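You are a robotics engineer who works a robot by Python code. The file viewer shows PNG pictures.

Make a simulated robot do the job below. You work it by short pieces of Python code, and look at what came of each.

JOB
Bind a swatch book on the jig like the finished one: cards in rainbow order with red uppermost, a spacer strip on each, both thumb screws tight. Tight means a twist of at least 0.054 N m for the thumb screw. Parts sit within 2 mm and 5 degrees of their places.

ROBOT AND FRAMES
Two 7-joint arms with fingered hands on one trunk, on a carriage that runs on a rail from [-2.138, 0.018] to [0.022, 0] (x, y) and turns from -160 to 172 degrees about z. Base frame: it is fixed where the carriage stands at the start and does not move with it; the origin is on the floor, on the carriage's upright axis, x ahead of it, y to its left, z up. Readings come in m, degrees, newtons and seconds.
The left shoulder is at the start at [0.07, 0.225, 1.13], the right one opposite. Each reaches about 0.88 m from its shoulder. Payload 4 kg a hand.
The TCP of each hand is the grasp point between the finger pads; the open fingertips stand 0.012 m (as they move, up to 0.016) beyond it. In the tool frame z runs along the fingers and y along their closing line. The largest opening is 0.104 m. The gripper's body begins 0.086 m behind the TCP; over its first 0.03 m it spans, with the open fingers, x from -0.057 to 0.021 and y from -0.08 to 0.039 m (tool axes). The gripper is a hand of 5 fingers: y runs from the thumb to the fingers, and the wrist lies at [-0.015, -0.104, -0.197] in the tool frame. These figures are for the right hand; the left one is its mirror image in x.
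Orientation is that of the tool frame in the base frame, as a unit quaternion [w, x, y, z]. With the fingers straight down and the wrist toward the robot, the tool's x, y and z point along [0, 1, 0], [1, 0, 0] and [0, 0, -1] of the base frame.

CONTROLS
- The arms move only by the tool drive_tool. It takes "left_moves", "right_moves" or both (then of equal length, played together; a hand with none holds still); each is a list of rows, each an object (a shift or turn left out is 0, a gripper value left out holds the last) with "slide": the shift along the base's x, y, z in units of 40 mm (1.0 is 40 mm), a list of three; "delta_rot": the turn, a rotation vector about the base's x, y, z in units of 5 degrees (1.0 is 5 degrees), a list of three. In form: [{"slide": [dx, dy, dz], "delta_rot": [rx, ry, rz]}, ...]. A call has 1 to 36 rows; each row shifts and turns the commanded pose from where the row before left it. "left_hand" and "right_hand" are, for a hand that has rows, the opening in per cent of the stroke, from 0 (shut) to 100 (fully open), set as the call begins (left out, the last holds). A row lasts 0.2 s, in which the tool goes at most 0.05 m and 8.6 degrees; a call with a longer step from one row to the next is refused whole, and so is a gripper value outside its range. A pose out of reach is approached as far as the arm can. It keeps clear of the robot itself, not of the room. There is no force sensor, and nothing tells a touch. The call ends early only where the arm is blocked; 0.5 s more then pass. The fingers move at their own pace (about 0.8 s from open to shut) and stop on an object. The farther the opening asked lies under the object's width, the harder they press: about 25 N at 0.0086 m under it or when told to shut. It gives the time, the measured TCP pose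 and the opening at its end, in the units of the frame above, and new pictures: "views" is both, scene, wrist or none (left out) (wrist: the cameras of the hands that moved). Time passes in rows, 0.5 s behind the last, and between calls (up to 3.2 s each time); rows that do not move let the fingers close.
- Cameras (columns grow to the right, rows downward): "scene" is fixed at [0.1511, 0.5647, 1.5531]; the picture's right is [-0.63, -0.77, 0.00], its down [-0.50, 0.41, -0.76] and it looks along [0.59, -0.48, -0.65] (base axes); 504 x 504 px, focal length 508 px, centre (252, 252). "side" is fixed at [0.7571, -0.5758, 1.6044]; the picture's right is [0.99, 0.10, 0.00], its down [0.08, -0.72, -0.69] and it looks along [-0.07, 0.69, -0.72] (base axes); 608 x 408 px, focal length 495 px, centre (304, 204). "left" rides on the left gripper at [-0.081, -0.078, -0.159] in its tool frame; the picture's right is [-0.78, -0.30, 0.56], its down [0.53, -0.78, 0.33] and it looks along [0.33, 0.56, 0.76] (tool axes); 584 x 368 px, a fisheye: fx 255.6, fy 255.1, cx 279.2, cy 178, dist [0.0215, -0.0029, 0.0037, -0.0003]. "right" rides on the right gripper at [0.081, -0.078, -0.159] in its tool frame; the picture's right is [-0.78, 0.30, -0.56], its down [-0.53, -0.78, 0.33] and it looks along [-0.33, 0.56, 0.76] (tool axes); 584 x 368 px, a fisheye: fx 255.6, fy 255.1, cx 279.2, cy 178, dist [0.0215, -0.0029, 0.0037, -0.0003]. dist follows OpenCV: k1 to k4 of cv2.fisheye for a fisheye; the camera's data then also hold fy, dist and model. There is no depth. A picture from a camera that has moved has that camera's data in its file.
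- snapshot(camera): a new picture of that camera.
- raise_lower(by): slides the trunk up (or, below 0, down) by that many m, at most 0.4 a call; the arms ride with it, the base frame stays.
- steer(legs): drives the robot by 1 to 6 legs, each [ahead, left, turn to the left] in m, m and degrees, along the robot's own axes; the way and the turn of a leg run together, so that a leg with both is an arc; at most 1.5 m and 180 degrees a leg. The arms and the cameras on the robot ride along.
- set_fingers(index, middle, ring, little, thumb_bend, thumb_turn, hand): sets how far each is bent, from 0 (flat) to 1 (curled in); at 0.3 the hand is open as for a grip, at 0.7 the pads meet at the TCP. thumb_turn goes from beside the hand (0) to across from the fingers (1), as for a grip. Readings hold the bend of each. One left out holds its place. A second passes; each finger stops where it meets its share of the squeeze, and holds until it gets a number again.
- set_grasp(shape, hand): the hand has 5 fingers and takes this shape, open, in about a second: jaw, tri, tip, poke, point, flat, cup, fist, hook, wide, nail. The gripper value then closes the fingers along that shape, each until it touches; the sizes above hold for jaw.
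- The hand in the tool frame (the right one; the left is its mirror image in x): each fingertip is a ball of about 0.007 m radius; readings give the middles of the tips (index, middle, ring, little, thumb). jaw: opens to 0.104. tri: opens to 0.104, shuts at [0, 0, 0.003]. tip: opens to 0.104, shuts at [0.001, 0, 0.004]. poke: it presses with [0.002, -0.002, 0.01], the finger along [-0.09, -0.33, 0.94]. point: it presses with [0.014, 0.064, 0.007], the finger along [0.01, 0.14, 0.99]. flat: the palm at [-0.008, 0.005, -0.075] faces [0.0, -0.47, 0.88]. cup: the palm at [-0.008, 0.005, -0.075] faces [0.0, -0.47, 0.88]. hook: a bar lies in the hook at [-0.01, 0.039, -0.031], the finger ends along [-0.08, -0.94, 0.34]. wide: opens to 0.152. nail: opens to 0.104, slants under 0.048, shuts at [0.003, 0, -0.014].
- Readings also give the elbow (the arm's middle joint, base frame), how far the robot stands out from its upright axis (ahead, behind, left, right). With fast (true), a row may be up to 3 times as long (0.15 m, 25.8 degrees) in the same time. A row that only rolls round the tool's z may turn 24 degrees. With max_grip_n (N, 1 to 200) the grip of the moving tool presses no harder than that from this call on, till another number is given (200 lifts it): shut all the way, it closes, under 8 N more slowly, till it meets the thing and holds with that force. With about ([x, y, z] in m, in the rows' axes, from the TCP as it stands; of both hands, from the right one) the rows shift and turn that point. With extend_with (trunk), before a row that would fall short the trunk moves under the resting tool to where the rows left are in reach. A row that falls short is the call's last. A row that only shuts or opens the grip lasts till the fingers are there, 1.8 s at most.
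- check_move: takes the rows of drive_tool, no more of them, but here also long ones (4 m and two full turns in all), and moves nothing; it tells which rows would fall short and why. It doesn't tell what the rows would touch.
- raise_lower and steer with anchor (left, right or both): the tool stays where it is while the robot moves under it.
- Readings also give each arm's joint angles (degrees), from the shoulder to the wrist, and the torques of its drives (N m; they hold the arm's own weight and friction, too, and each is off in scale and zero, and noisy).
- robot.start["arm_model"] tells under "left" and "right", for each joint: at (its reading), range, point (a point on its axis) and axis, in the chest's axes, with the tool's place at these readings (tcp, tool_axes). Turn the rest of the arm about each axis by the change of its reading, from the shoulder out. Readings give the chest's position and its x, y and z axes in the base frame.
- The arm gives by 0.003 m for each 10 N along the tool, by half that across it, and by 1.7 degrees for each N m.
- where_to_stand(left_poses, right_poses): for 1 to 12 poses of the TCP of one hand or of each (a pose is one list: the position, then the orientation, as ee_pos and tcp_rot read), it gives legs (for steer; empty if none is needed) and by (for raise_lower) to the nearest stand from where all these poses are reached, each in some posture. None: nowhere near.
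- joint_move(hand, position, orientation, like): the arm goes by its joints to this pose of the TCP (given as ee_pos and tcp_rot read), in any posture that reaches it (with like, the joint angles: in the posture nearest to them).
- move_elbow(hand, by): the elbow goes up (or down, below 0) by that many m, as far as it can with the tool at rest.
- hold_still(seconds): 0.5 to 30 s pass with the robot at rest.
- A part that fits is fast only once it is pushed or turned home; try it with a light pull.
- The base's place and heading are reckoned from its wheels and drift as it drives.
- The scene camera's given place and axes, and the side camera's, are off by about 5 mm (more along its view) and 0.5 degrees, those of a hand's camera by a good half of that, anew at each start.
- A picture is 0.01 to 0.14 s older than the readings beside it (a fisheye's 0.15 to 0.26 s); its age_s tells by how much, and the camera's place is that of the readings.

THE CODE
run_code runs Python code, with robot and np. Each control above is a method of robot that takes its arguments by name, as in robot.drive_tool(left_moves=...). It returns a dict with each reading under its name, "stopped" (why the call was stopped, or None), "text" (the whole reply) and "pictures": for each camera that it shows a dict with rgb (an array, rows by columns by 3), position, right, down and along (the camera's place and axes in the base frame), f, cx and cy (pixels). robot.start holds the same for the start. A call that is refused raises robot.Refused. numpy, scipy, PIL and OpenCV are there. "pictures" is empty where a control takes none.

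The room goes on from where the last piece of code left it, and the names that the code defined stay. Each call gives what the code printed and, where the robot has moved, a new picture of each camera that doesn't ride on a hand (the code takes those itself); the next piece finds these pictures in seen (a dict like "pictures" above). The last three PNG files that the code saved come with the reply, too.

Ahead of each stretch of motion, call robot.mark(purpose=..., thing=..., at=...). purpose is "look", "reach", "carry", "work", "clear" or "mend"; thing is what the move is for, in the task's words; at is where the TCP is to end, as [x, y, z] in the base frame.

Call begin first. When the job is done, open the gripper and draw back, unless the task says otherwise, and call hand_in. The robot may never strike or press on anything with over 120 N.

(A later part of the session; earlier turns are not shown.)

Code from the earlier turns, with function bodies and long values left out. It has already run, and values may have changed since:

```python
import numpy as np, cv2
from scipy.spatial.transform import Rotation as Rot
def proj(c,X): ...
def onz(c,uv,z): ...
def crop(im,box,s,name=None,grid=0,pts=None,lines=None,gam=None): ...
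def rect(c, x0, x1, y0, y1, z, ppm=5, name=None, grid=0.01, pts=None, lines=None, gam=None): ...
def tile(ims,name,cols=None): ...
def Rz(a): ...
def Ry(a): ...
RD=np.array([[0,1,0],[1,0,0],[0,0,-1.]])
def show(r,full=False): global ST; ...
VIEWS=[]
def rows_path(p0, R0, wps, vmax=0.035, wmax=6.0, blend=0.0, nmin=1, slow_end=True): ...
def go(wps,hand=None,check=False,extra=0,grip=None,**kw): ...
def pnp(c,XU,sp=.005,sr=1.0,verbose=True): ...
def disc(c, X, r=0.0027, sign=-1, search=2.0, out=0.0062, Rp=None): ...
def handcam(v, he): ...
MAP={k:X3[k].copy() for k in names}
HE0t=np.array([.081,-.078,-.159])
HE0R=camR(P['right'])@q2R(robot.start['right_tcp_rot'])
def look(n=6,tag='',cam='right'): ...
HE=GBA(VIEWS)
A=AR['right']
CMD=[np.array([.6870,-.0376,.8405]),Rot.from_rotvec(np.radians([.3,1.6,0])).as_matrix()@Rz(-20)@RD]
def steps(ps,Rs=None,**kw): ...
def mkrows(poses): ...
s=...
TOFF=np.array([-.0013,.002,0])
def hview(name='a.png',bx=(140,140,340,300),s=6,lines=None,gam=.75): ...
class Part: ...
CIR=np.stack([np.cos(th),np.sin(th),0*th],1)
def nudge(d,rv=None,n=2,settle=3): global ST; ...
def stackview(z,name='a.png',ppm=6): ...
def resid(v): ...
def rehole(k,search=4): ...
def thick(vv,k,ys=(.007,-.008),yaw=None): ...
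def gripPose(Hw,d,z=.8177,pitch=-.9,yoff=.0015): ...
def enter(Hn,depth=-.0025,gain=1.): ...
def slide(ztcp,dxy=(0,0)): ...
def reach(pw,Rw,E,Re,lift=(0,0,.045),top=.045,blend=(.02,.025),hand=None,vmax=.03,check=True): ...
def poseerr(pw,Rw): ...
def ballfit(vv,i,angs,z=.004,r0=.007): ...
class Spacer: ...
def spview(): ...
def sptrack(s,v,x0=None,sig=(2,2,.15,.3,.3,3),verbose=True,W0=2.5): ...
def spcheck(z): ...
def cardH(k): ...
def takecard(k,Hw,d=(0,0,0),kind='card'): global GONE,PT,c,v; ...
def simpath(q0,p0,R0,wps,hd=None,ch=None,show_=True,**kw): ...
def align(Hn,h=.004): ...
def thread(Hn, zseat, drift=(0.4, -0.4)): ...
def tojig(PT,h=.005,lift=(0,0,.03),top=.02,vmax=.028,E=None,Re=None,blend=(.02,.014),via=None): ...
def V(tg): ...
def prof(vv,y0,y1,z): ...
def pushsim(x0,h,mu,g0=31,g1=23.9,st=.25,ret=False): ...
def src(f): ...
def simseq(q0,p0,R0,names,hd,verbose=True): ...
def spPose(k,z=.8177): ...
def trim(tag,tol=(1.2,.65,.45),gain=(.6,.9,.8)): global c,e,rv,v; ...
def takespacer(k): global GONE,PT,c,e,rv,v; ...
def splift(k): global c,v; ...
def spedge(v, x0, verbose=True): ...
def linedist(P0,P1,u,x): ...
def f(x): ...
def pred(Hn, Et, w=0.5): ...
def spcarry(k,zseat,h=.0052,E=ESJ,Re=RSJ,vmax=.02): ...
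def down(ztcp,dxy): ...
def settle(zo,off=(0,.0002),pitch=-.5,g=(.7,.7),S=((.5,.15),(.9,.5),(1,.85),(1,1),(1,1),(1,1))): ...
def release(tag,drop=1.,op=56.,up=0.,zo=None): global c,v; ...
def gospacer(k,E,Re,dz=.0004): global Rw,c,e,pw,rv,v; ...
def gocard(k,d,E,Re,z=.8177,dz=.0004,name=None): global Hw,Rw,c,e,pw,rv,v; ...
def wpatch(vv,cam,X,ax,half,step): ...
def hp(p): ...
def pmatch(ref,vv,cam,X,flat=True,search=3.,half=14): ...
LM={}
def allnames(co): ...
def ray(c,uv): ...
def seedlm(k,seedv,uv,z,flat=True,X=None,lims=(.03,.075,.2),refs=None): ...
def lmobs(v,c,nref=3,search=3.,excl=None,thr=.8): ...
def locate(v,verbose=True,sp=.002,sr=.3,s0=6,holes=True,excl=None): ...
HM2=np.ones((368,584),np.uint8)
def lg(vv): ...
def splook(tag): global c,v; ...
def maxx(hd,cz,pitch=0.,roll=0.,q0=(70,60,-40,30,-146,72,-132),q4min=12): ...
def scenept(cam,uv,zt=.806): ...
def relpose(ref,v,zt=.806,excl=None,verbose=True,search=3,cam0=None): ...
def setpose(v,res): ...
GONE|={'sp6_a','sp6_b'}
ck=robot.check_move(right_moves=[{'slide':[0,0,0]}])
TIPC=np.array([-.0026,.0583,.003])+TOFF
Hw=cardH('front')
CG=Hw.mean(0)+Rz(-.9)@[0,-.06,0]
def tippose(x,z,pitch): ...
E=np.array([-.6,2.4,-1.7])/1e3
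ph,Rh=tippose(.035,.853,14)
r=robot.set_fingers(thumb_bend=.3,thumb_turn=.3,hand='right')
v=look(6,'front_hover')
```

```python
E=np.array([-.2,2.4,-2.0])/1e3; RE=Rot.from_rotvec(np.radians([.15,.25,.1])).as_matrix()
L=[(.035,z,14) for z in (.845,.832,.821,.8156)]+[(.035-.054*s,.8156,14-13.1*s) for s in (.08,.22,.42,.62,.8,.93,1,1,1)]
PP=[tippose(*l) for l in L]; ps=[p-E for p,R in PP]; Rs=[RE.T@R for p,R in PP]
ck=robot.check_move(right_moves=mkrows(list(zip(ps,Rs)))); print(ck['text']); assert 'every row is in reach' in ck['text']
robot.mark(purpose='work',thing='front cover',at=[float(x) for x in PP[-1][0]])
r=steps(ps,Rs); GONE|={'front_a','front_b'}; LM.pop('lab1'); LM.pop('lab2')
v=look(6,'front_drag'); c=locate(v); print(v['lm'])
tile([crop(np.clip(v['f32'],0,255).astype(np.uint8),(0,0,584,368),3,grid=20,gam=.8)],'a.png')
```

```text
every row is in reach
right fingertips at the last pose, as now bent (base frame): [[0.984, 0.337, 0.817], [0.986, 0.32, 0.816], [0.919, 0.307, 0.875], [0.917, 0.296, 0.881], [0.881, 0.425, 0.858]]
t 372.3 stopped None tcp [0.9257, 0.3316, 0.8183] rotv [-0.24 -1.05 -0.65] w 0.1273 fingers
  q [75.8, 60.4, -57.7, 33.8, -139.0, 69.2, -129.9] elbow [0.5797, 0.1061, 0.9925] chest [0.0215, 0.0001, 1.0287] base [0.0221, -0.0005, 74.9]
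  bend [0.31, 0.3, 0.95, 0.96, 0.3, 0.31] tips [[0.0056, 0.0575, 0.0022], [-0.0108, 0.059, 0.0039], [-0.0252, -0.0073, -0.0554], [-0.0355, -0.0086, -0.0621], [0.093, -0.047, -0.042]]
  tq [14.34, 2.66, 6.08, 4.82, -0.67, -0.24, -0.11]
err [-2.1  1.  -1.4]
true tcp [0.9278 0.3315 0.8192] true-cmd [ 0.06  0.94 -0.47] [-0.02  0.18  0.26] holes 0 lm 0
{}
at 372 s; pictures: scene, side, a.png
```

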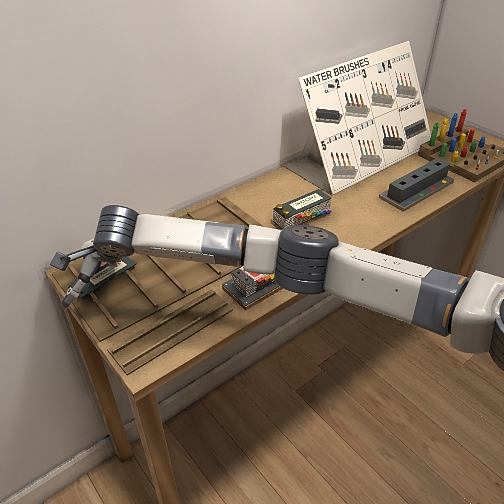

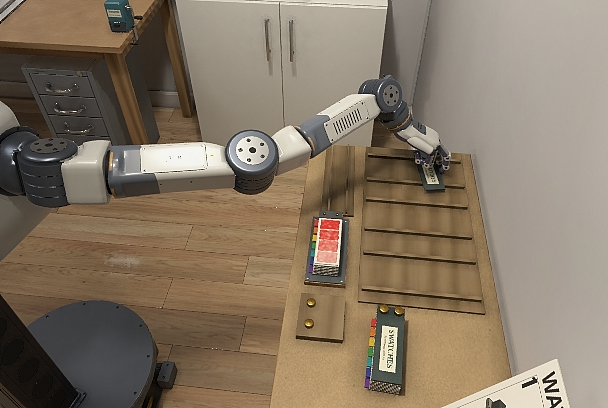

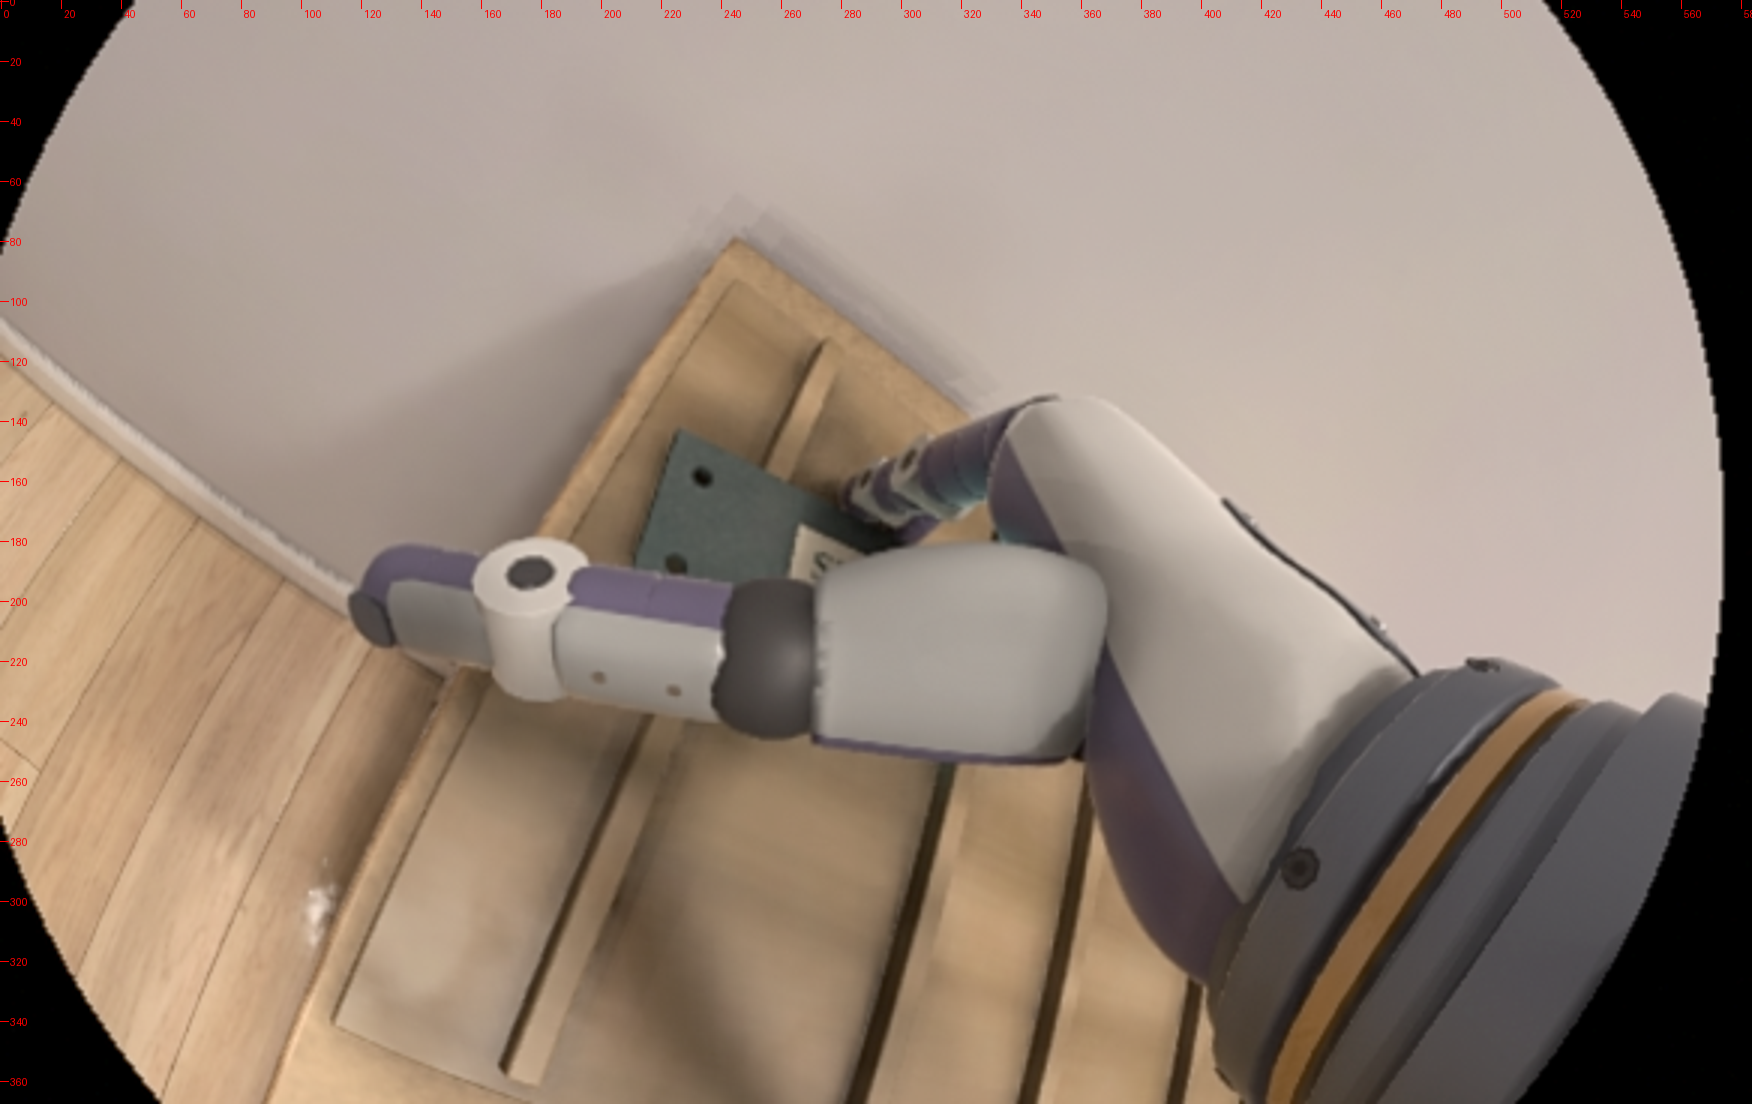

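```python
v=look(8,'front_drag2')
HMsave=HM2.copy(); cv2.fillPoly(HM2,[np.array([(110,175),(370,175),(370,260),(110,240)],np.int32)],0); cv2.fillPoly(HM2,[np.array([(276,150),(340,125),(340,185),(276,185)],np.int32)],0)
def keepfix(X): return X[2]>.7 and .82<X[0]<1.04 and .25<X[1]<.402
c=setpose(v,relpose(V('teal_down'),v,search=4,cam0=handcam(v,HE),excl=keepfix))
_=relpose(V('front_via2'),v,search=4,cam0=c,excl=lambda X:X[2]>.7 and .9<X[0]<1.04 and .25<X[1]<.402)
HM2[:]=HMsave
print('true-cmd',((v['ptrue']-CMD[0])*1e3).round(2))
Ha,Hb=onz(c,(225,188.3),.8165),onz(c,(234,158.6),.8165); print(Ha.round(4),Hb.round(4),np.linalg.norm(Ha-Hb),np.degrees(np.arctan2(*(Hb-Ha)[1::-1])))
hview(bx=(195,130,320,210),s=12,lines=[proj(c,h+CIR*.003) for h in (Ha,Hb)])
```

```text
Traceback (most recent call last):
  File "code275", line 4, in <module>
    c=setpose(v,relpose(V('teal_down'),v,search=4,cam0=handcam(v,HE),excl=keepfix))
                ~~~~~~~^^^^^^^^^^^^^^^^^^^^^^^^^^^^^^^^^^^^^^^^^^^^^^^^^^^^^^^^^^^
  File "code263", line 17, in relpose
    cam,_=pnp(dict(c0,R=cam['R'],t=cam['t']),XU,sp=.005,sr=1.,verbose=verbose and it==1)
          ~~~^^^^^^^^^^^^^^^^^^^^^^^^^^^^^^^^^^^^^^^^^^^^^^^^^^^^^^^^^^^^^^^^^^^^^^^^^^^
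  File "code14", line 4, in pnp
    s=least_squares(lambda d:np.r_[((proj(adj(c,d),X)-U)/S).ravel(),d[:3]/sp,d[3:]/np.radians(sr)],np.zeros(6),x_scale=.001,loss='soft_l1',f_scale=1.5)
  File "code14", line 4, in <lambda>
    s=least_squares(lambda d:np.r_[((proj(adj(c,d),X)-U)/S).ravel(),d[:3]/sp,d[3:]/np.radians(sr)],np.zeros(6),x_scale=.001,loss='soft_l1',f_scale=1.5)
                                     ~~~~^^^^^^^^^^^^
ValueError: operands could not be broadcast together with shapes (0,) (3,)
at 372 s; pictures: none, as the robot has not moved
```

```python
HM2[:]=HMsave
robot.mark(purpose='reach',thing='front cover',at=[0.928,0.329,0.8183])
r=steps([CMD[0]+[.001,-.001,.007]]*2)
r=robot.set_grasp(shape='tri',hand='right'); show(r)
v=look(8,'front_tri'); c=locate(v); print(v['lm'])
tile([crop(np.clip(v['f32'],0,255).astype(np.uint8),(90,60,400,368),5,grid=20,gam=.8)],'a.png')
```

```text
t 373.5 stopped None tcp [0.9284, 0.3309, 0.8251] rotv [-0.16 -0.97 -0.65] w 0.1273 fingers
  q [76.4, 60.8, -57.7, 34.2, -139.0, 69.9, -130.2] elbow [0.5837, 0.1079, 0.9961] chest [0.0215, 0.0003, 1.0287] base [0.0221, -0.0005, 74.9]
  bend [0.31, 0.3, 0.95, 0.96, 0.3, 0.31] tips [[0.0056, 0.0575, 0.0022], [-0.0108, 0.059, 0.0039], [-0.0252, -0.0073, -0.0554], [-0.0355, -0.0086, -0.0621], [0.093, -0.047, -0.042]]
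  tq [13.18, 3.29, 5.32, 5.36, -0.75, -0.14, 0.06]
err [-0.4  1.3 -1.6]
t 374.4 stopped None tcp [0.9285, 0.3305, 0.825] rotv [-0.32 -1.13 -0.81] w 0.1017 tri
  q [76.4, 60.8, -57.7, 34.3, -139.0, 69.9, -130.2] elbow [0.5837, 0.1079, 0.9961] chest [0.0215, 0.0002, 1.0287] base [0.0221, -0.0005, 74.9]
  bend [0.31, 0.3, 0.95, 0.96, 0.3, 0.96] tips [[0.009, 0.0591, 0.0035], [-0.0088, 0.0589, 0.0043], [-0.0252, -0.0073, -0.0554], [-0.0355, -0.0086, -0.0621], [0.0012, -0.0594, 0.0018]]
  tq [14.92, 3.01, 5.47, 5.14, -0.68, -0.21, -0.04]
pnp n 1 d mm [ 0.18  0.88 -0.1 ] deg [ 0.06 -0.01 -0.01] rms 0.0
true tcp [0.9286 0.3329 0.8245] true-cmd [-0.19  3.38 -2.12] [0.11 0.3  0.18] holes 0 lm 1
{'t1': [0.0, 0.0]}
at 374 s; pictures: scene, side, a.png
```

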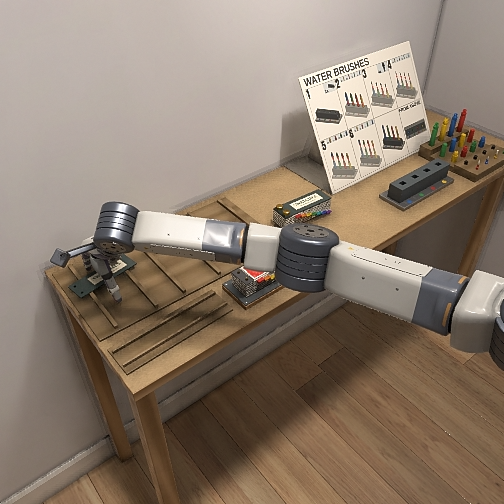

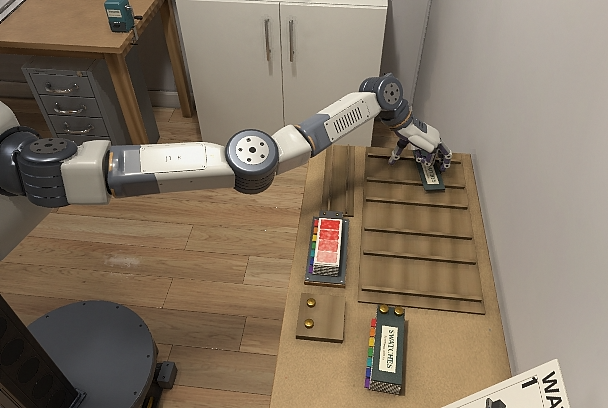

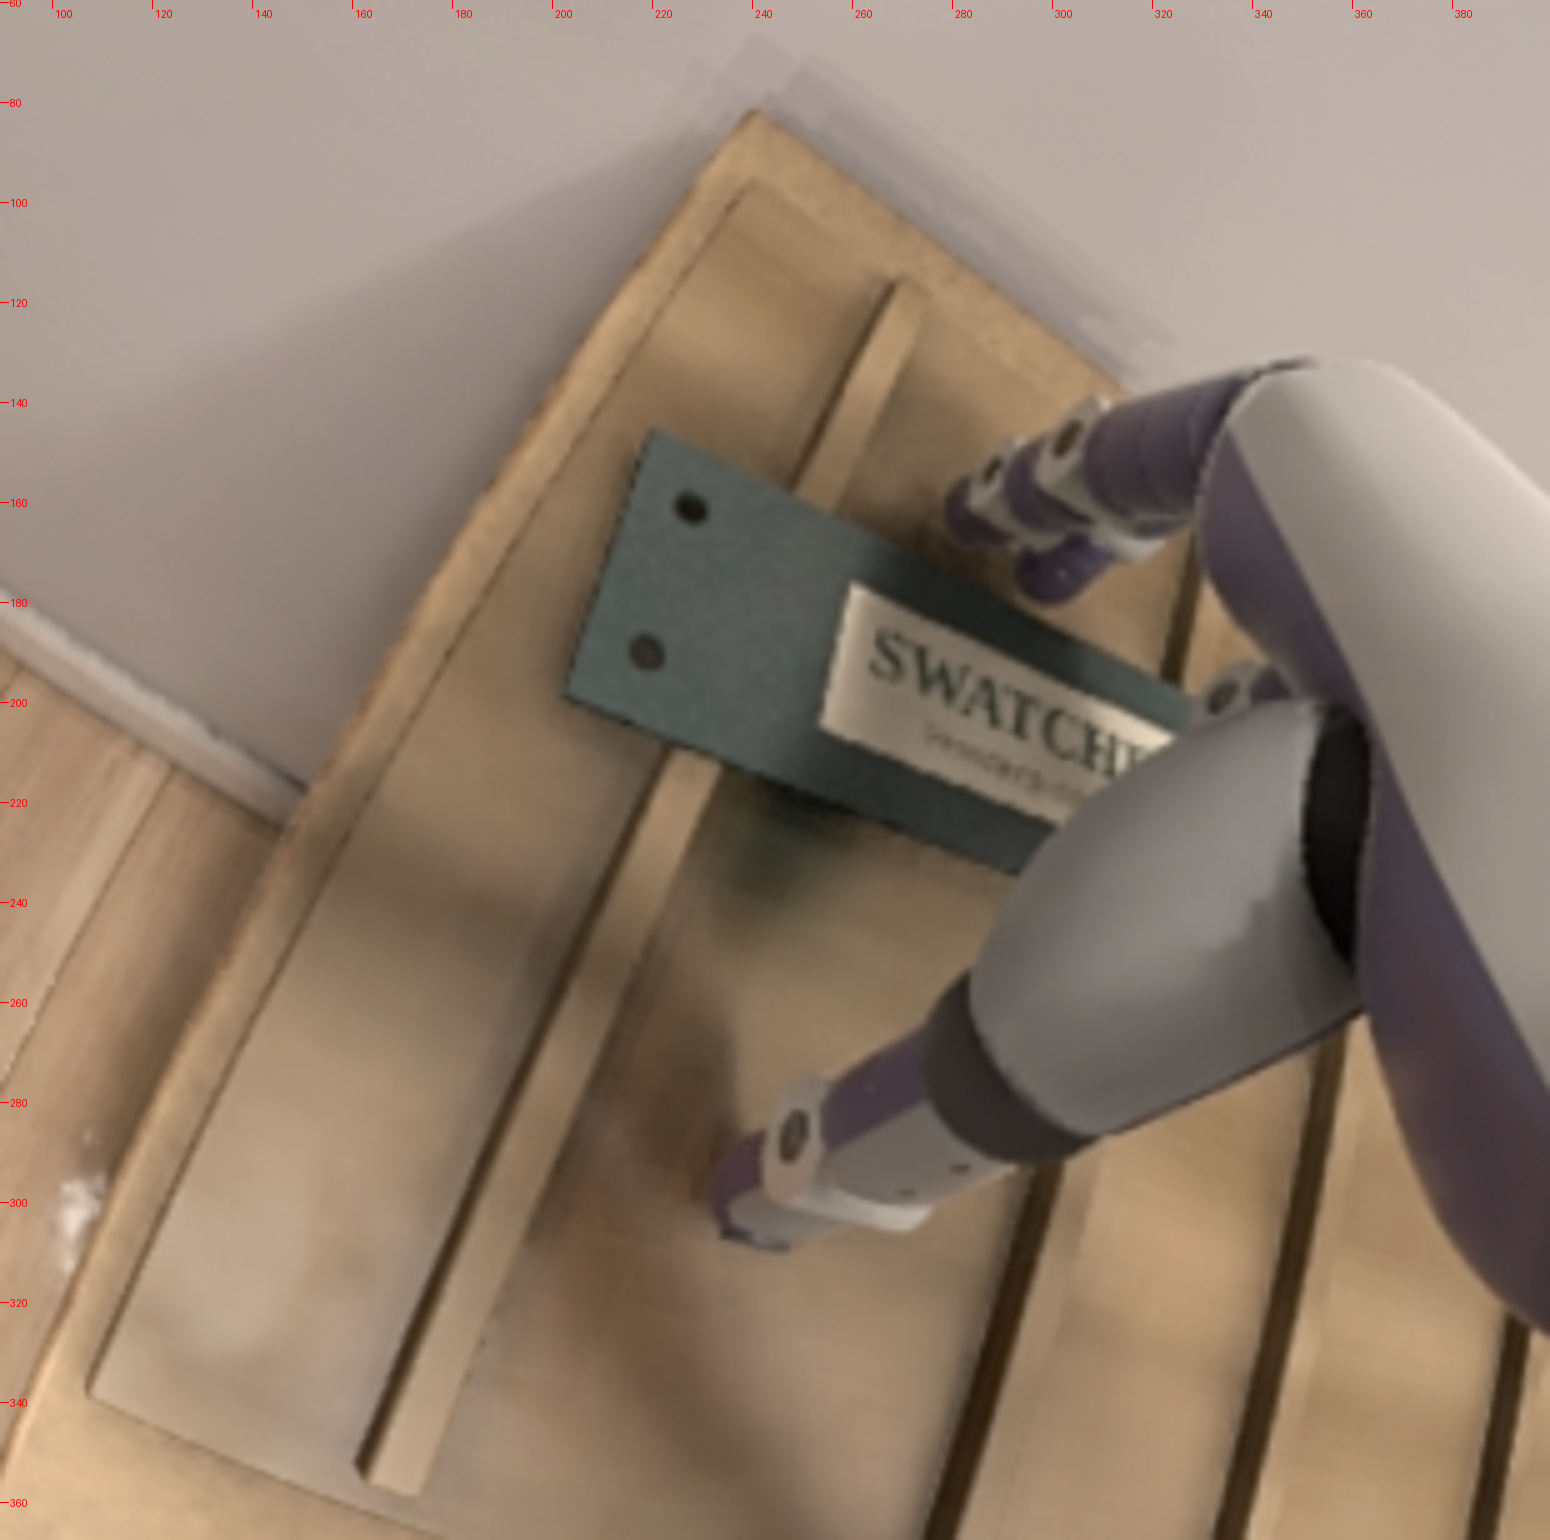

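```python
import inspect
print([x['tag'] for x in VIEWS][-25:])
im=np.clip(v['f32'],0,255).astype(np.uint8)
from PIL import Image
Image.fromarray(im).resize((1752,1104),Image.BICUBIC).save('a.png')
print(v['ptrue'],CMD[0], ST['right_fingertips'])
```

```text
['sp5_in', 'sp5_seat', 'sp5_rel', 'red_down', 'red_down1', 'red_grip', 'red_j1', 'red_seat', 'red_rel', 'sp6_down', 'sp6_down1', 'sp6_down2', 'sp6_down3', 'sp6_down4', 'sp6_down5', 'sp6_grip', 'sp6_j1', 'sp6_in', 'sp6_rel', 'front_via', 'front_via2', 'front_hover', 'front_drag', 'front_drag2', 'front_tri']
[0.92857162 0.33294135 0.82453205] [0.9287596  0.329565   0.82665248] [[0.009, 0.0591, 0.0035], [-0.0088, 0.0589, 0.0043], [-0.0252, -0.0073, -0.0554], [-0.0355, -0.0086, -0.0621], [0.0012, -0.0594, 0.0018]]
at 374 s; pictures: a.png
```

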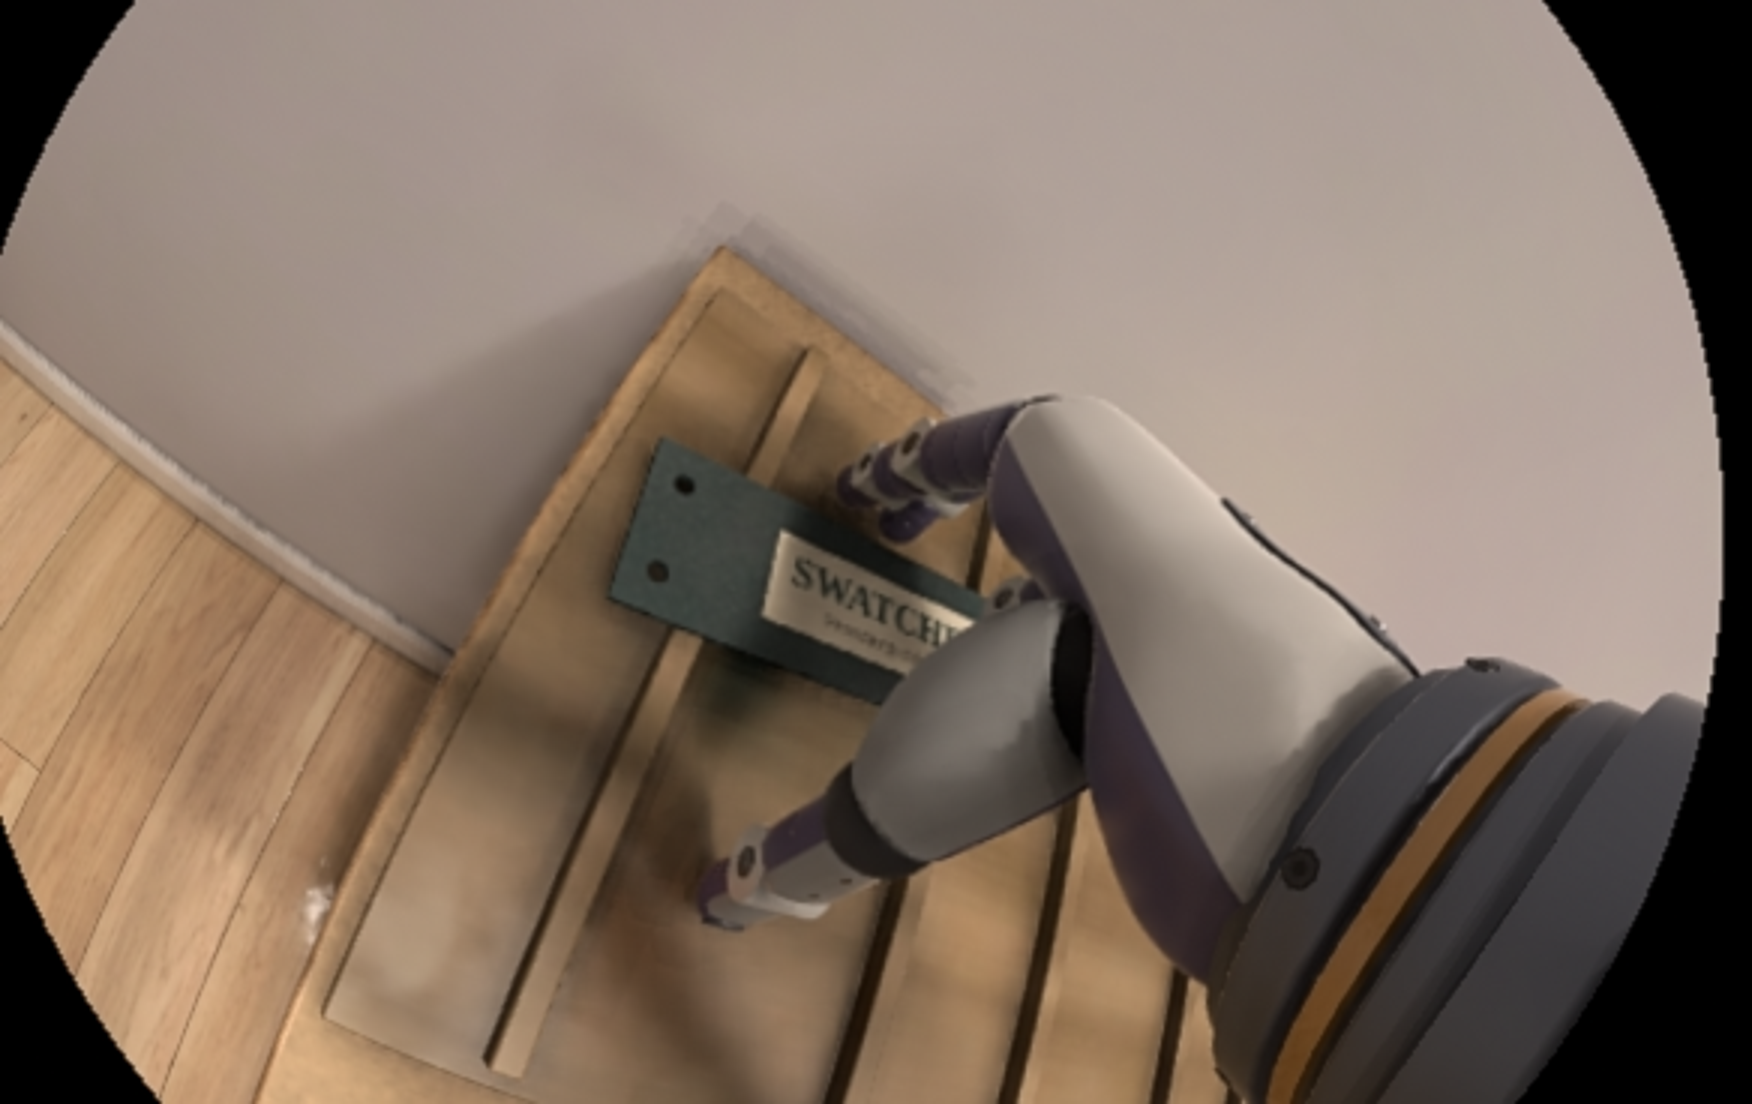

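```python
print(LM.keys()); print(MAP.keys(),GONE)
Ha=onz(c,(218.8,190.2),.8165); Hb=onz(c,(227.7,161.3),.8165); print(Ha,Hb,np.linalg.norm(Ha-Hb))
```

```text
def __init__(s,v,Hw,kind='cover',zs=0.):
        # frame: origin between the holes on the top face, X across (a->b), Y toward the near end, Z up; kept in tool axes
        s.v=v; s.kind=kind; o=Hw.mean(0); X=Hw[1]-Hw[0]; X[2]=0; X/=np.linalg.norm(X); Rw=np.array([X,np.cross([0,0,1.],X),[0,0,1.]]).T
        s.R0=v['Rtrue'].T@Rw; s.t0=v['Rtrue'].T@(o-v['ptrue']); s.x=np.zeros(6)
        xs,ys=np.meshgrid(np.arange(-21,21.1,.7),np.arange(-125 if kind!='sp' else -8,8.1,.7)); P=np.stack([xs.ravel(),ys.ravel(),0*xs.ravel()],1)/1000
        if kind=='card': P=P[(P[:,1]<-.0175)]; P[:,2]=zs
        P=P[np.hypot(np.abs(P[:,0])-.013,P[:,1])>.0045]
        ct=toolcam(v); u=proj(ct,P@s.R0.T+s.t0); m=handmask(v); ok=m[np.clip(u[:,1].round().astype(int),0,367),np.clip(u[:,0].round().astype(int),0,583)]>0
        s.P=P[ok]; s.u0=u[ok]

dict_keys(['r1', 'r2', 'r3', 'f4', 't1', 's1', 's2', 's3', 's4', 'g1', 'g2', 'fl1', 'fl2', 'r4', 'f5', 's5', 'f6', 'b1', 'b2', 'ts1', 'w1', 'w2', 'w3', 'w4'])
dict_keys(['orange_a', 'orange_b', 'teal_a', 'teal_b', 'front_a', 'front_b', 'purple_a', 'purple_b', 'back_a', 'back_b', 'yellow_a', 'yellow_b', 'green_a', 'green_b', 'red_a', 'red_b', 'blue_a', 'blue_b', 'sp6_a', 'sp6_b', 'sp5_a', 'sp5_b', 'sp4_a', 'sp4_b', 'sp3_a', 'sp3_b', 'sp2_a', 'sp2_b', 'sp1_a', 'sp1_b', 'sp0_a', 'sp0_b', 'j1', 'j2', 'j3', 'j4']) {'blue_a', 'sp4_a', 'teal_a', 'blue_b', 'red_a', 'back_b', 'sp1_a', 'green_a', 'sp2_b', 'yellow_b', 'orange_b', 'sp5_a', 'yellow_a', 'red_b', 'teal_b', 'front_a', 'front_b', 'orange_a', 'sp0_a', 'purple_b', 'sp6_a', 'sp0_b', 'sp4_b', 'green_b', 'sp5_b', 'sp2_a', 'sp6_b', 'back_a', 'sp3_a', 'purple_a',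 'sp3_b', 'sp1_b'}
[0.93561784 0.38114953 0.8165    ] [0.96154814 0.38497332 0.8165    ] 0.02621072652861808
at 374 s; pictures: none, as the robot has not moved
```

```python
da=disc(c,Ha); db=disc(c,Hb); print(da,db)
for tg in ['teal_down','front_via2','front_hover']:
    try:
        ref=V(tg); print(tg,ref['ptrue'].round(4))
    except Exception as e: print(tg,e)
cc_=dict(c); cc_['rgb']=np.clip(v['f32'],0,255).astype(np.uint8)
tw=v['ptrue']+(v['tips'][[0,1,4]]+TOFF)@v['Rtrue'].T; print(tw.round(4))
rect(cc_,.84,1.04,.25,.42,.8165,ppm=6,pts=tw[:,:2],gam=.75,name='a.png')
```

```text
{'uv': array([218.8898847 , 190.04374362]), 'amp': 35.5349548647712, 'r': 2.928486355095742, 'sig': 0.5324805235636441, 'rms': 1.6708756029205867, 'off': array([ 0.0898847 , -0.15625638]), 'bg': 64.13840461103662} {'uv': array([227.77415683, 161.28445396]), 'amp': 56.10161297045053, 'r': 2.7258684712926975, 'sig': 0.7767693823433511, 'rms': 2.356478055451991, 'off': array([ 0.07415683, -0.01554604]), 'bg': 67.38224249047623}
teal_down [0.9262 0.3281 0.8175]
front_via2 [0.9143 0.3226 0.8664]
front_hover [0.9833 0.3322 0.8408]
[[0.9898 0.3398 0.8219]
 [0.9894 0.322  0.8211]
 [0.8712 0.3337 0.8219]]
at 374 s; pictures: a.png
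```

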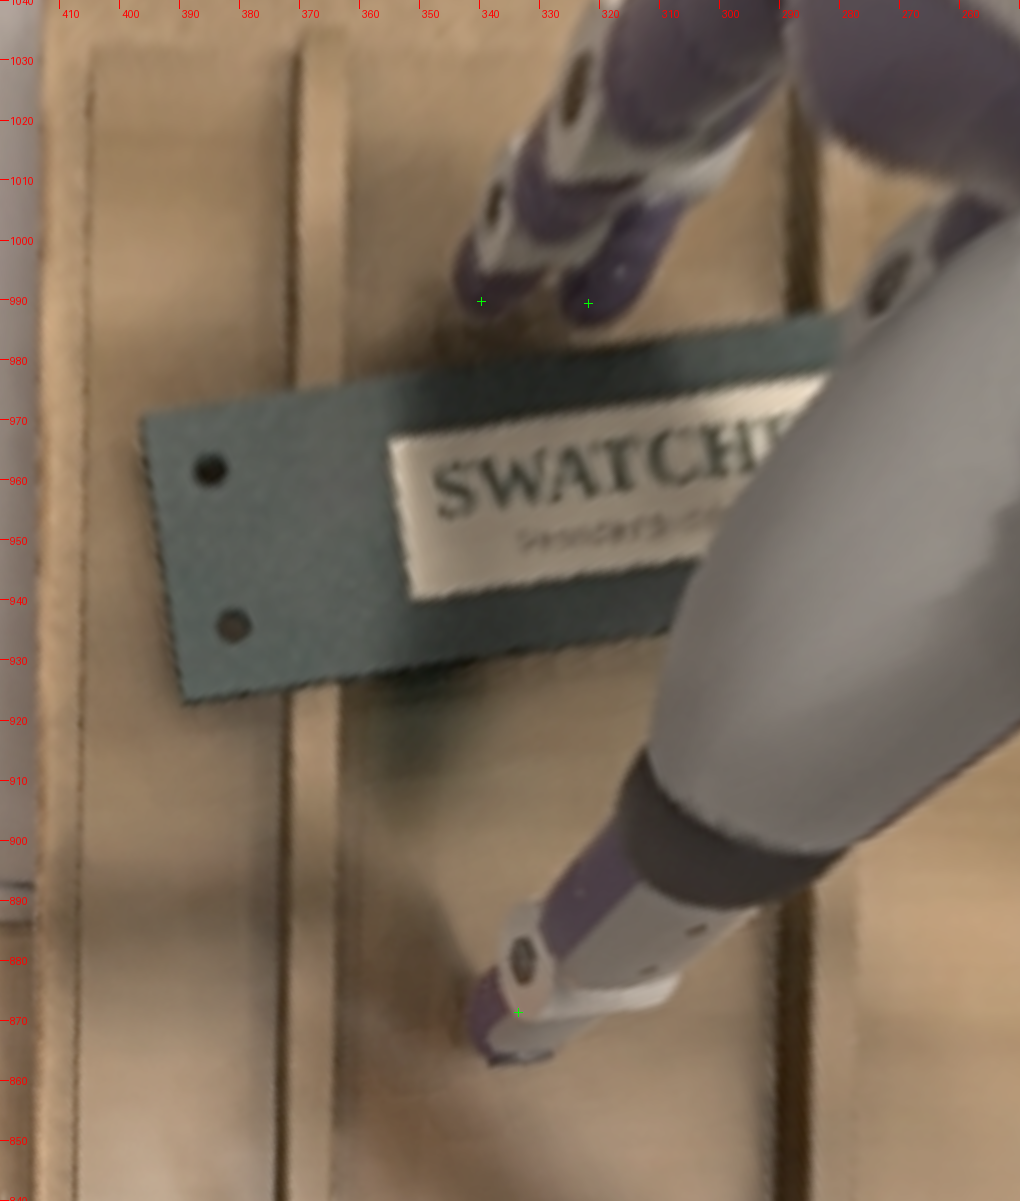

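```python
ex=lambda X: (0.89<X[0]<1.06 and .23<X[1]<.41)
res=relpose(V('teal_down'),v,excl=ex,cam0=c)
res2=relpose(V('front_via2'),v,excl=ex,cam0=c)
Hw=np.array([onz(c,da['uv'],.8165),onz(c,db['uv'],.8165)])
for yo in (.010,.014,.018,.022):
    pg,Rg=gripPose(Hw,.059,z=.8183,yoff=yo)
    pn=pg-(v['ptrue']-CMD[0]); Rn=Rg@v['Rtrue'].T@CMD[1]
    rows,_,_=rows_path(CMD[0],CMD[1],[(pn+[0,0,.005],Rn),(pn,Rn)],vmax=.01)
    ck=robot.check_move(right_moves=rows); print(yo,pg.round(4),ck['text'][:200].replace('\n',' '))
    o=simpath(ST['right_joint angles'],CMD[0],CMD[1],[(pn,Rn)],show_=False,vmax=.005); print(o[-1][0].round(0))
```

```text
pnp n 2 d mm [0.   0.   0.01] deg [ 0. -0.  0.] rms 0.0
rel [2.26 4.71 6.15] [-0.2  -0.14  0.27] -> [0.9284 0.3328 0.8236]
pnp n 12 d mm [ 0.7  -0.01 -0.98] deg [-0.03  0.06 -0.15] rms 0.89
rel [ 12.81  10.69 -45.21] [-0.15  5.04  0.38] -> [0.9272 0.3333 0.8212]
0.01 [0.9473 0.3232 0.8183] every row is in reach right fingertips at the last pose, as now bent (base frame): [[1.004, 0.338, 0.818], [1.007, 0.321, 0.817], [0.942, 0.295, 0.875], [0.943, 0.284, 0.881], [0.887, 0.313, 0.816]]
[  76.   62.  -56.   29. -134.   62. -144.]
0.014 [0.9434 0.3226 0.8183] every row is in reach right fingertips at the last pose, as now bent (base frame): [[1.0, 0.338, 0.818], [1.003, 0.32, 0.817], [0.938, 0.295, 0.875], [0.939, 0.284, 0.881], [0.883, 0.313, 0.816]]
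[  75.   63.  -56.   32. -133.   63. -143.]
0.018 [0.9394 0.322  0.8183] every row is in reach right fingertips at the last pose, as now bent (base frame): [[0.996, 0.337, 0.818], [0.999, 0.319, 0.817], [0.935, 0.294, 0.875], [0.935, 0.283, 0.881], [0.88, 0.312, 0.816]]
[  74.   64.  -56.   35. -133.   64. -141.]
0.022 [0.9355 0.3215 0.8183] every row is in reach right fingertips at the last pose, as now bent (base frame): [[0.992, 0.337, 0.818], [0.995, 0.319, 0.817], [0.931, 0.293, 0.875], [0.931, 0.282, 0.881], [0.876, 0.312, 0.816]]
[  73.   65.  -56.   38. -133.   65. -140.]
at 374 s; pictures: scene, side
```

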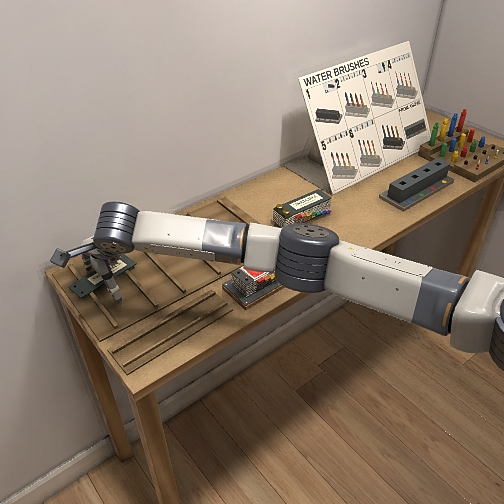

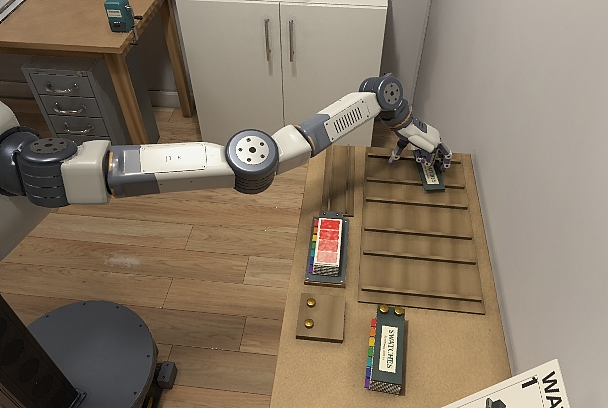

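```python
ref=V('teal_down')
a_=np.clip(ref['f32'],0,255).astype(np.uint8); b_=np.clip(v['f32'],0,255).astype(np.uint8)
tile([crop(a_,(40,60,400,368),3,grid=20,gam=.8),crop(b_,(40,60,400,368),3,grid=20,gam=.8)],'a.png',cols=1)
print(np.linalg.norm(MAP['front_a']-MAP['front_b']),MAP['front_a'],MAP['front_b'])
print({k:LM[k][0].round(4).tolist() for k in LM})
print(v['lm'],ref['lm'],ref['obs'].keys())
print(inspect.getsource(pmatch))
```

```text
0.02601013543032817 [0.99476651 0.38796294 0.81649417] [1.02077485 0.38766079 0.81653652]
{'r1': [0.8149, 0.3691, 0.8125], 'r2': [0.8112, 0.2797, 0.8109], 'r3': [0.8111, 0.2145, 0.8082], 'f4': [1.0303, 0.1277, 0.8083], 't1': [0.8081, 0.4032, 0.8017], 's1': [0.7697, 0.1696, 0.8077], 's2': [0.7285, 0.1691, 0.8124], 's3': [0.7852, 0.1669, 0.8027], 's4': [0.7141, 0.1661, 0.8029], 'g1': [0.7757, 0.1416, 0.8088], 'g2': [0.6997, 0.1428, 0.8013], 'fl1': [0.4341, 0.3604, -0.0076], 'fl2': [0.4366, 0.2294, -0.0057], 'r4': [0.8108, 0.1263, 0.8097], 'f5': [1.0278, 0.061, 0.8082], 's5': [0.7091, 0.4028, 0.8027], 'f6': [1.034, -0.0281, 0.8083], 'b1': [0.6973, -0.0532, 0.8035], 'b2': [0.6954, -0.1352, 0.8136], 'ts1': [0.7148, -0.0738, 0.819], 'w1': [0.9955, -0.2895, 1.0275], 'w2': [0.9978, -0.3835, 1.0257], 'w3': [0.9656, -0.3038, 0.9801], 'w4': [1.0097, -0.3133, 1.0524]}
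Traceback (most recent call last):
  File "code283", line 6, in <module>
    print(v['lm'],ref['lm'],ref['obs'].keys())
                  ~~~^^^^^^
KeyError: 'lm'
at 374 s; pictures: a.png
```

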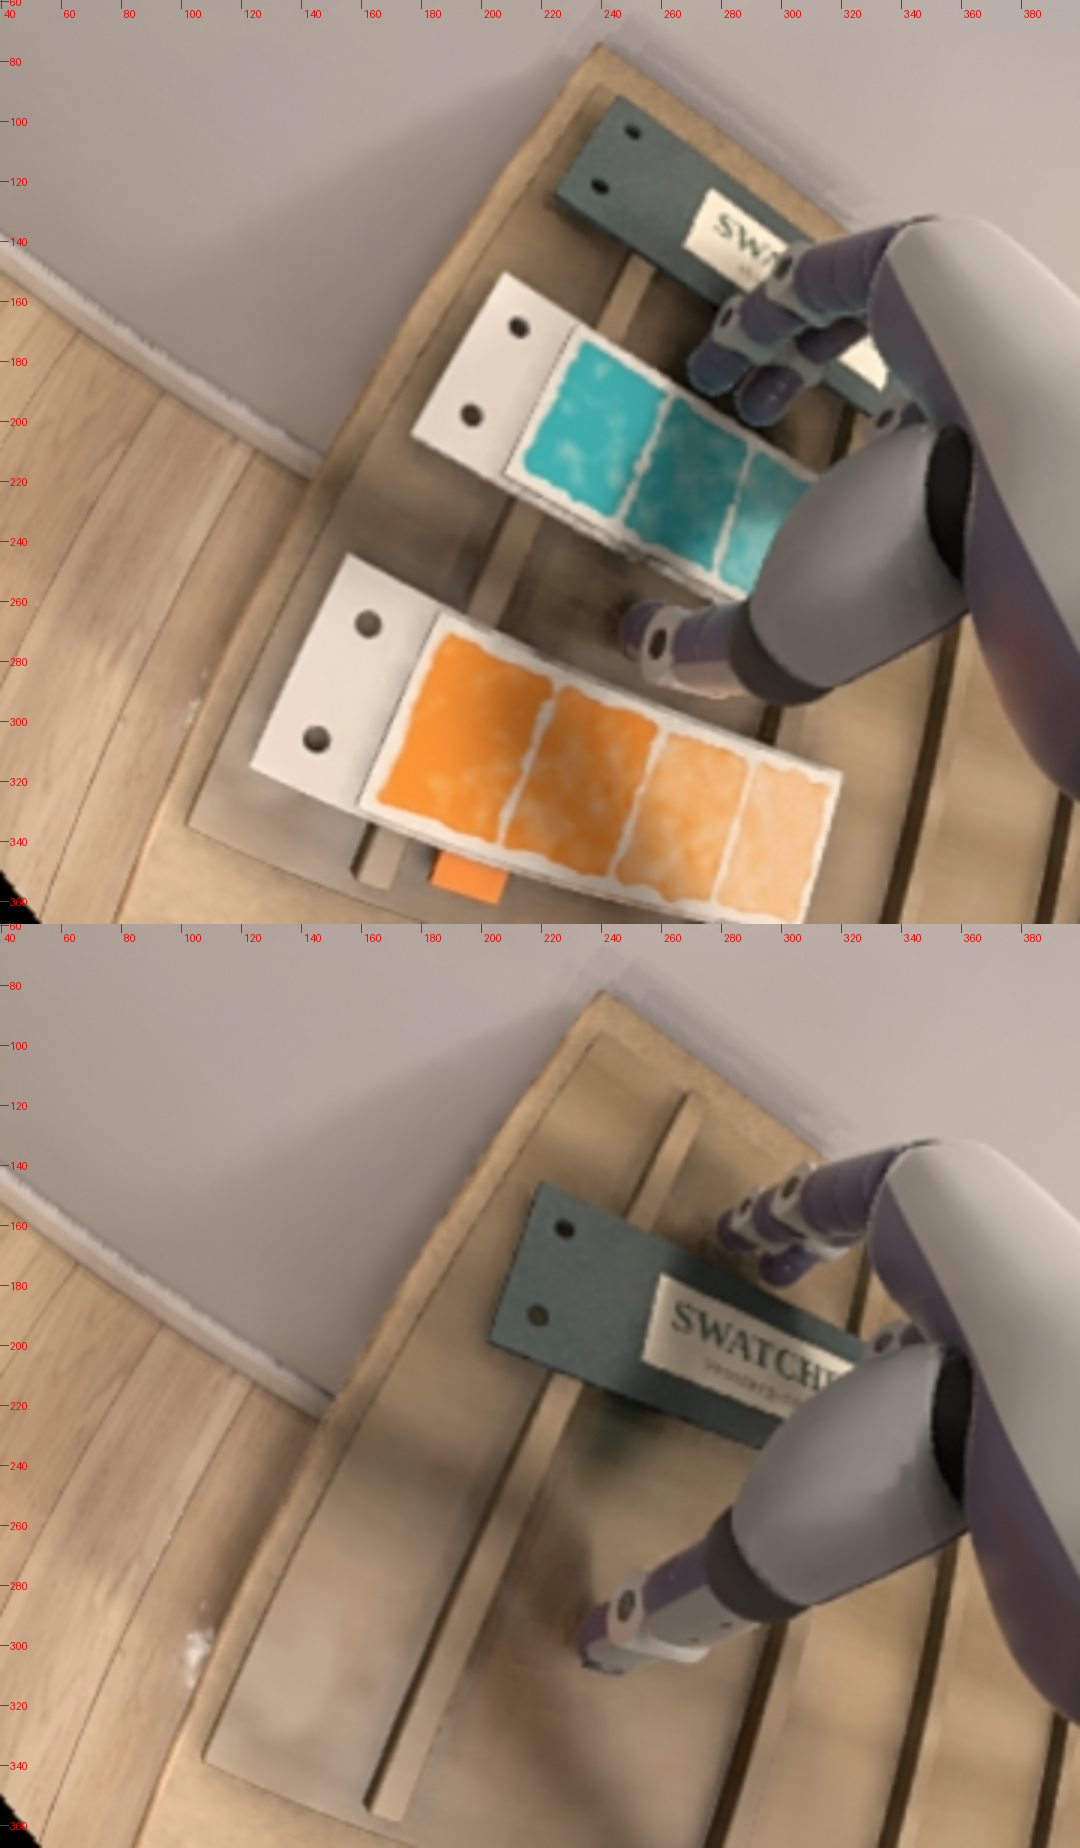

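```python
print(np.linalg.norm(Hw[0]-Hw[1]))
REFT=V('teal_down'); cr=REFT['pnp']
FP=[(onz(cr,(103,334),.805),True),(onz(cr,(162,353),.811),True),(onz(cr,(240,75),.799),True),(onz(cr,(145,218),.40),None)]
FP=FP[:3]+[(onz(cr,u,0.),True) for u in [(55,190),(75,180),(100,200),(60,230),(90,240),(50,270),(75,275),(30,200),(30,250),(60,300),(115,225),(25,165)]]
def farpose(v,cam=None,verbose=True):
    c0=handcam(v,HE); cam=cam or v['pnp']
    for it in range(2):
        XU=[]
        for X,fl in FP:
            mm=pmatch(REFT,v,cam,X,fl,search=3,half=9)
            if mm and mm[1]>.8: XU.append((X,mm[0],.2 if X[2]>.5 else .4))
            if verbose and it==1: print(X.round(3),None if not mm else ((mm[0]-proj(cam,X)).round(2),round(mm[1],2)))
        cam,_=pnp(dict(c0,R=cam['R'],t=cam['t']),XU,sp=.003,sr=.4,verbose=verbose)
    Rc=HE0R@Rot.from_rotvec(HE[3:]).as_matrix().T; Rt=cam['R'].T@Rc; pt=cam['t']-Rt@(HE0t+HE[:3])
    print('->',pt.round(4),'true-cmd',((pt-CMD[0])*1e3).round(2),np.degrees(Rot.from_matrix(Rt@CMD[1].T).as_rotvec()).round(2))
    return cam,pt,Rt
res=farpose(v)
H2=np.array([onz(res[0],da['uv'],.8165),onz(res[0],db['uv'],.8165)]); print(H2,np.linalg.norm(H2[0]-H2[1]))
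```

```text
0.026106709298376947
pnp n 14 d mm [-1.83 -0.3  -2.03] deg [ 0.04 -0.41  0.06] rms 0.32
[0.809 0.406 0.805] (array([-0.02, -0.02]), 0.98)
[0.814 0.369 0.811] None
[1.067 0.411 0.799] (array([0.09, 0.02]), 0.97)
[0.982 0.776 0.   ] (array([-0.01, -0.  ]), 0.98)
[ 1.057  0.731 -0.   ] (array([-0.03, -0.07]), 0.99)
[1.047 0.606 0.   ] (array([-0.06,  0.06]), 0.98)
[0.873 0.678 0.   ] (array([ 0.08, -0.1 ]), 0.97)
[0.902 0.564 0.   ] (array([0.  , 0.01]), 0.99)
[0.734 0.643 0.   ] (array([ 0.58, -1.05]), 0.96)
[0.767 0.555 0.   ] (array([-0.02, -0.  ]), 0.99)
[0.897 0.838 0.   ] (array([0.02, 0.09]), 0.98)
[0.752 0.741 0.   ] (array([-0.02, -0.04]), 1.0)
[ 0.661  0.567 -0.   ] (array([-0.04, -0.  ]), 0.99)
[0.997 0.51  0.   ] (array([0.02, 0.03]), 0.98)
[0.988 0.941 0.   ] (array([-0.12,  0.12]), 0.98)
pnp n 14 d mm [0.01 0.   0.  ] deg [0.   0.01 0.01] rms 0.23
-> [0.928  0.3328 0.823 ] true-cmd [-0.79  3.27 -3.64] [ 0.15 -0.1   0.26]
[[0.93441255 0.38134621 0.8165    ]
 [0.96013686 0.38509793 0.8165    ]] 0.025996457967429158
at 374 s; pictures: none, as the robot has not moved
```

```python
c=setpose(v,res); Hw=H2.copy(); HWF=H2.copy()
PTF=Part(v,Hw,'cover')
pg,Rg=gripPose(Hw,.059,z=.8183,yoff=.010); PGF=(pg,Rg)
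pn=pg-np.array([-.5,2.8,-2.8])/1e3; Rn=Rg@v['Rtrue'].T@CMD[1]
robot.mark(purpose='reach',thing='front cover',at=[float(a) for a in pn])
p=CMD[0].copy(); R0=CMD[1]; rv=Rot.from_matrix(Rn@R0.T).as_rotvec()
S=((.35,.0),(.7,.2),(.95,.6),(1,1),(1,1),(1,1),(1,1))
r=steps([p+(pn-p)*[a,a,s] for a,s in S],Rs=[Rot.from_rotvec(rv*a).as_matrix()@R0 for a,s in S])
v=look(6,'front_down'); c=locate(v); res=farpose(v,verbose=False); c=setpose(v,res); poseerr(pg,Rg)
print([disc(c,h)['off'].round(2) for h in HWF])
hview(bx=(140,120,340,320),s=5)
```

```text
t 375.9 stopped None tcp [0.944, 0.323, 0.8204] rotv [-0.16 -0.97  8.03] w 0.1017 tri
  q [77.0, 60.7, -56.1, 28.1, -134.2, 62.9, -144.3] elbow [0.5823, 0.1039, 0.9997] chest [0.0215, 0.0002, 1.0287] base [0.0221, -0.0005, 74.9]
  bend [0.31, 0.3, 0.95, 0.96, 0.3, 0.97] tips [[0.009, 0.0591, 0.0035], [-0.0088, 0.0589, 0.0043], [-0.0252, -0.0073, -0.0554], [-0.0355, -0.0086, -0.0621], [-0.0001, -0.06, 0.0024]]
  tq [12.77, 3.45, 4.65, 5.81, -0.48, -0.17, 0.12]
err [-2.4  2.4 -0.7]
pnp n 1 d mm [-0.    1.02  0.05] deg [ 0.07  0.   -0.02] rms 0.0
true tcp [0.9456 0.3242 0.8204] true-cmd [-0.81  3.6  -0.65] [-0.02  0.03 -0.05] holes 0 lm 1
-> [0.9448 0.3247 0.8187] true-cmd [-1.55  4.09 -2.4 ] [ 0.06 -0.26 -0.01]
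pose err mm [-1.05  1.29  0.4 ] deg [-0.1  -0.19 -0.27]
[array([-0.04, -0.09]), array([-0.28, -0.16])]
tips [[1.0043, 0.3409, 0.8163], [1.0066, 0.3232, 0.8156], [0.8877, 0.3152, 0.8152]]
at 376 s; pictures: scene, side, a.png
```

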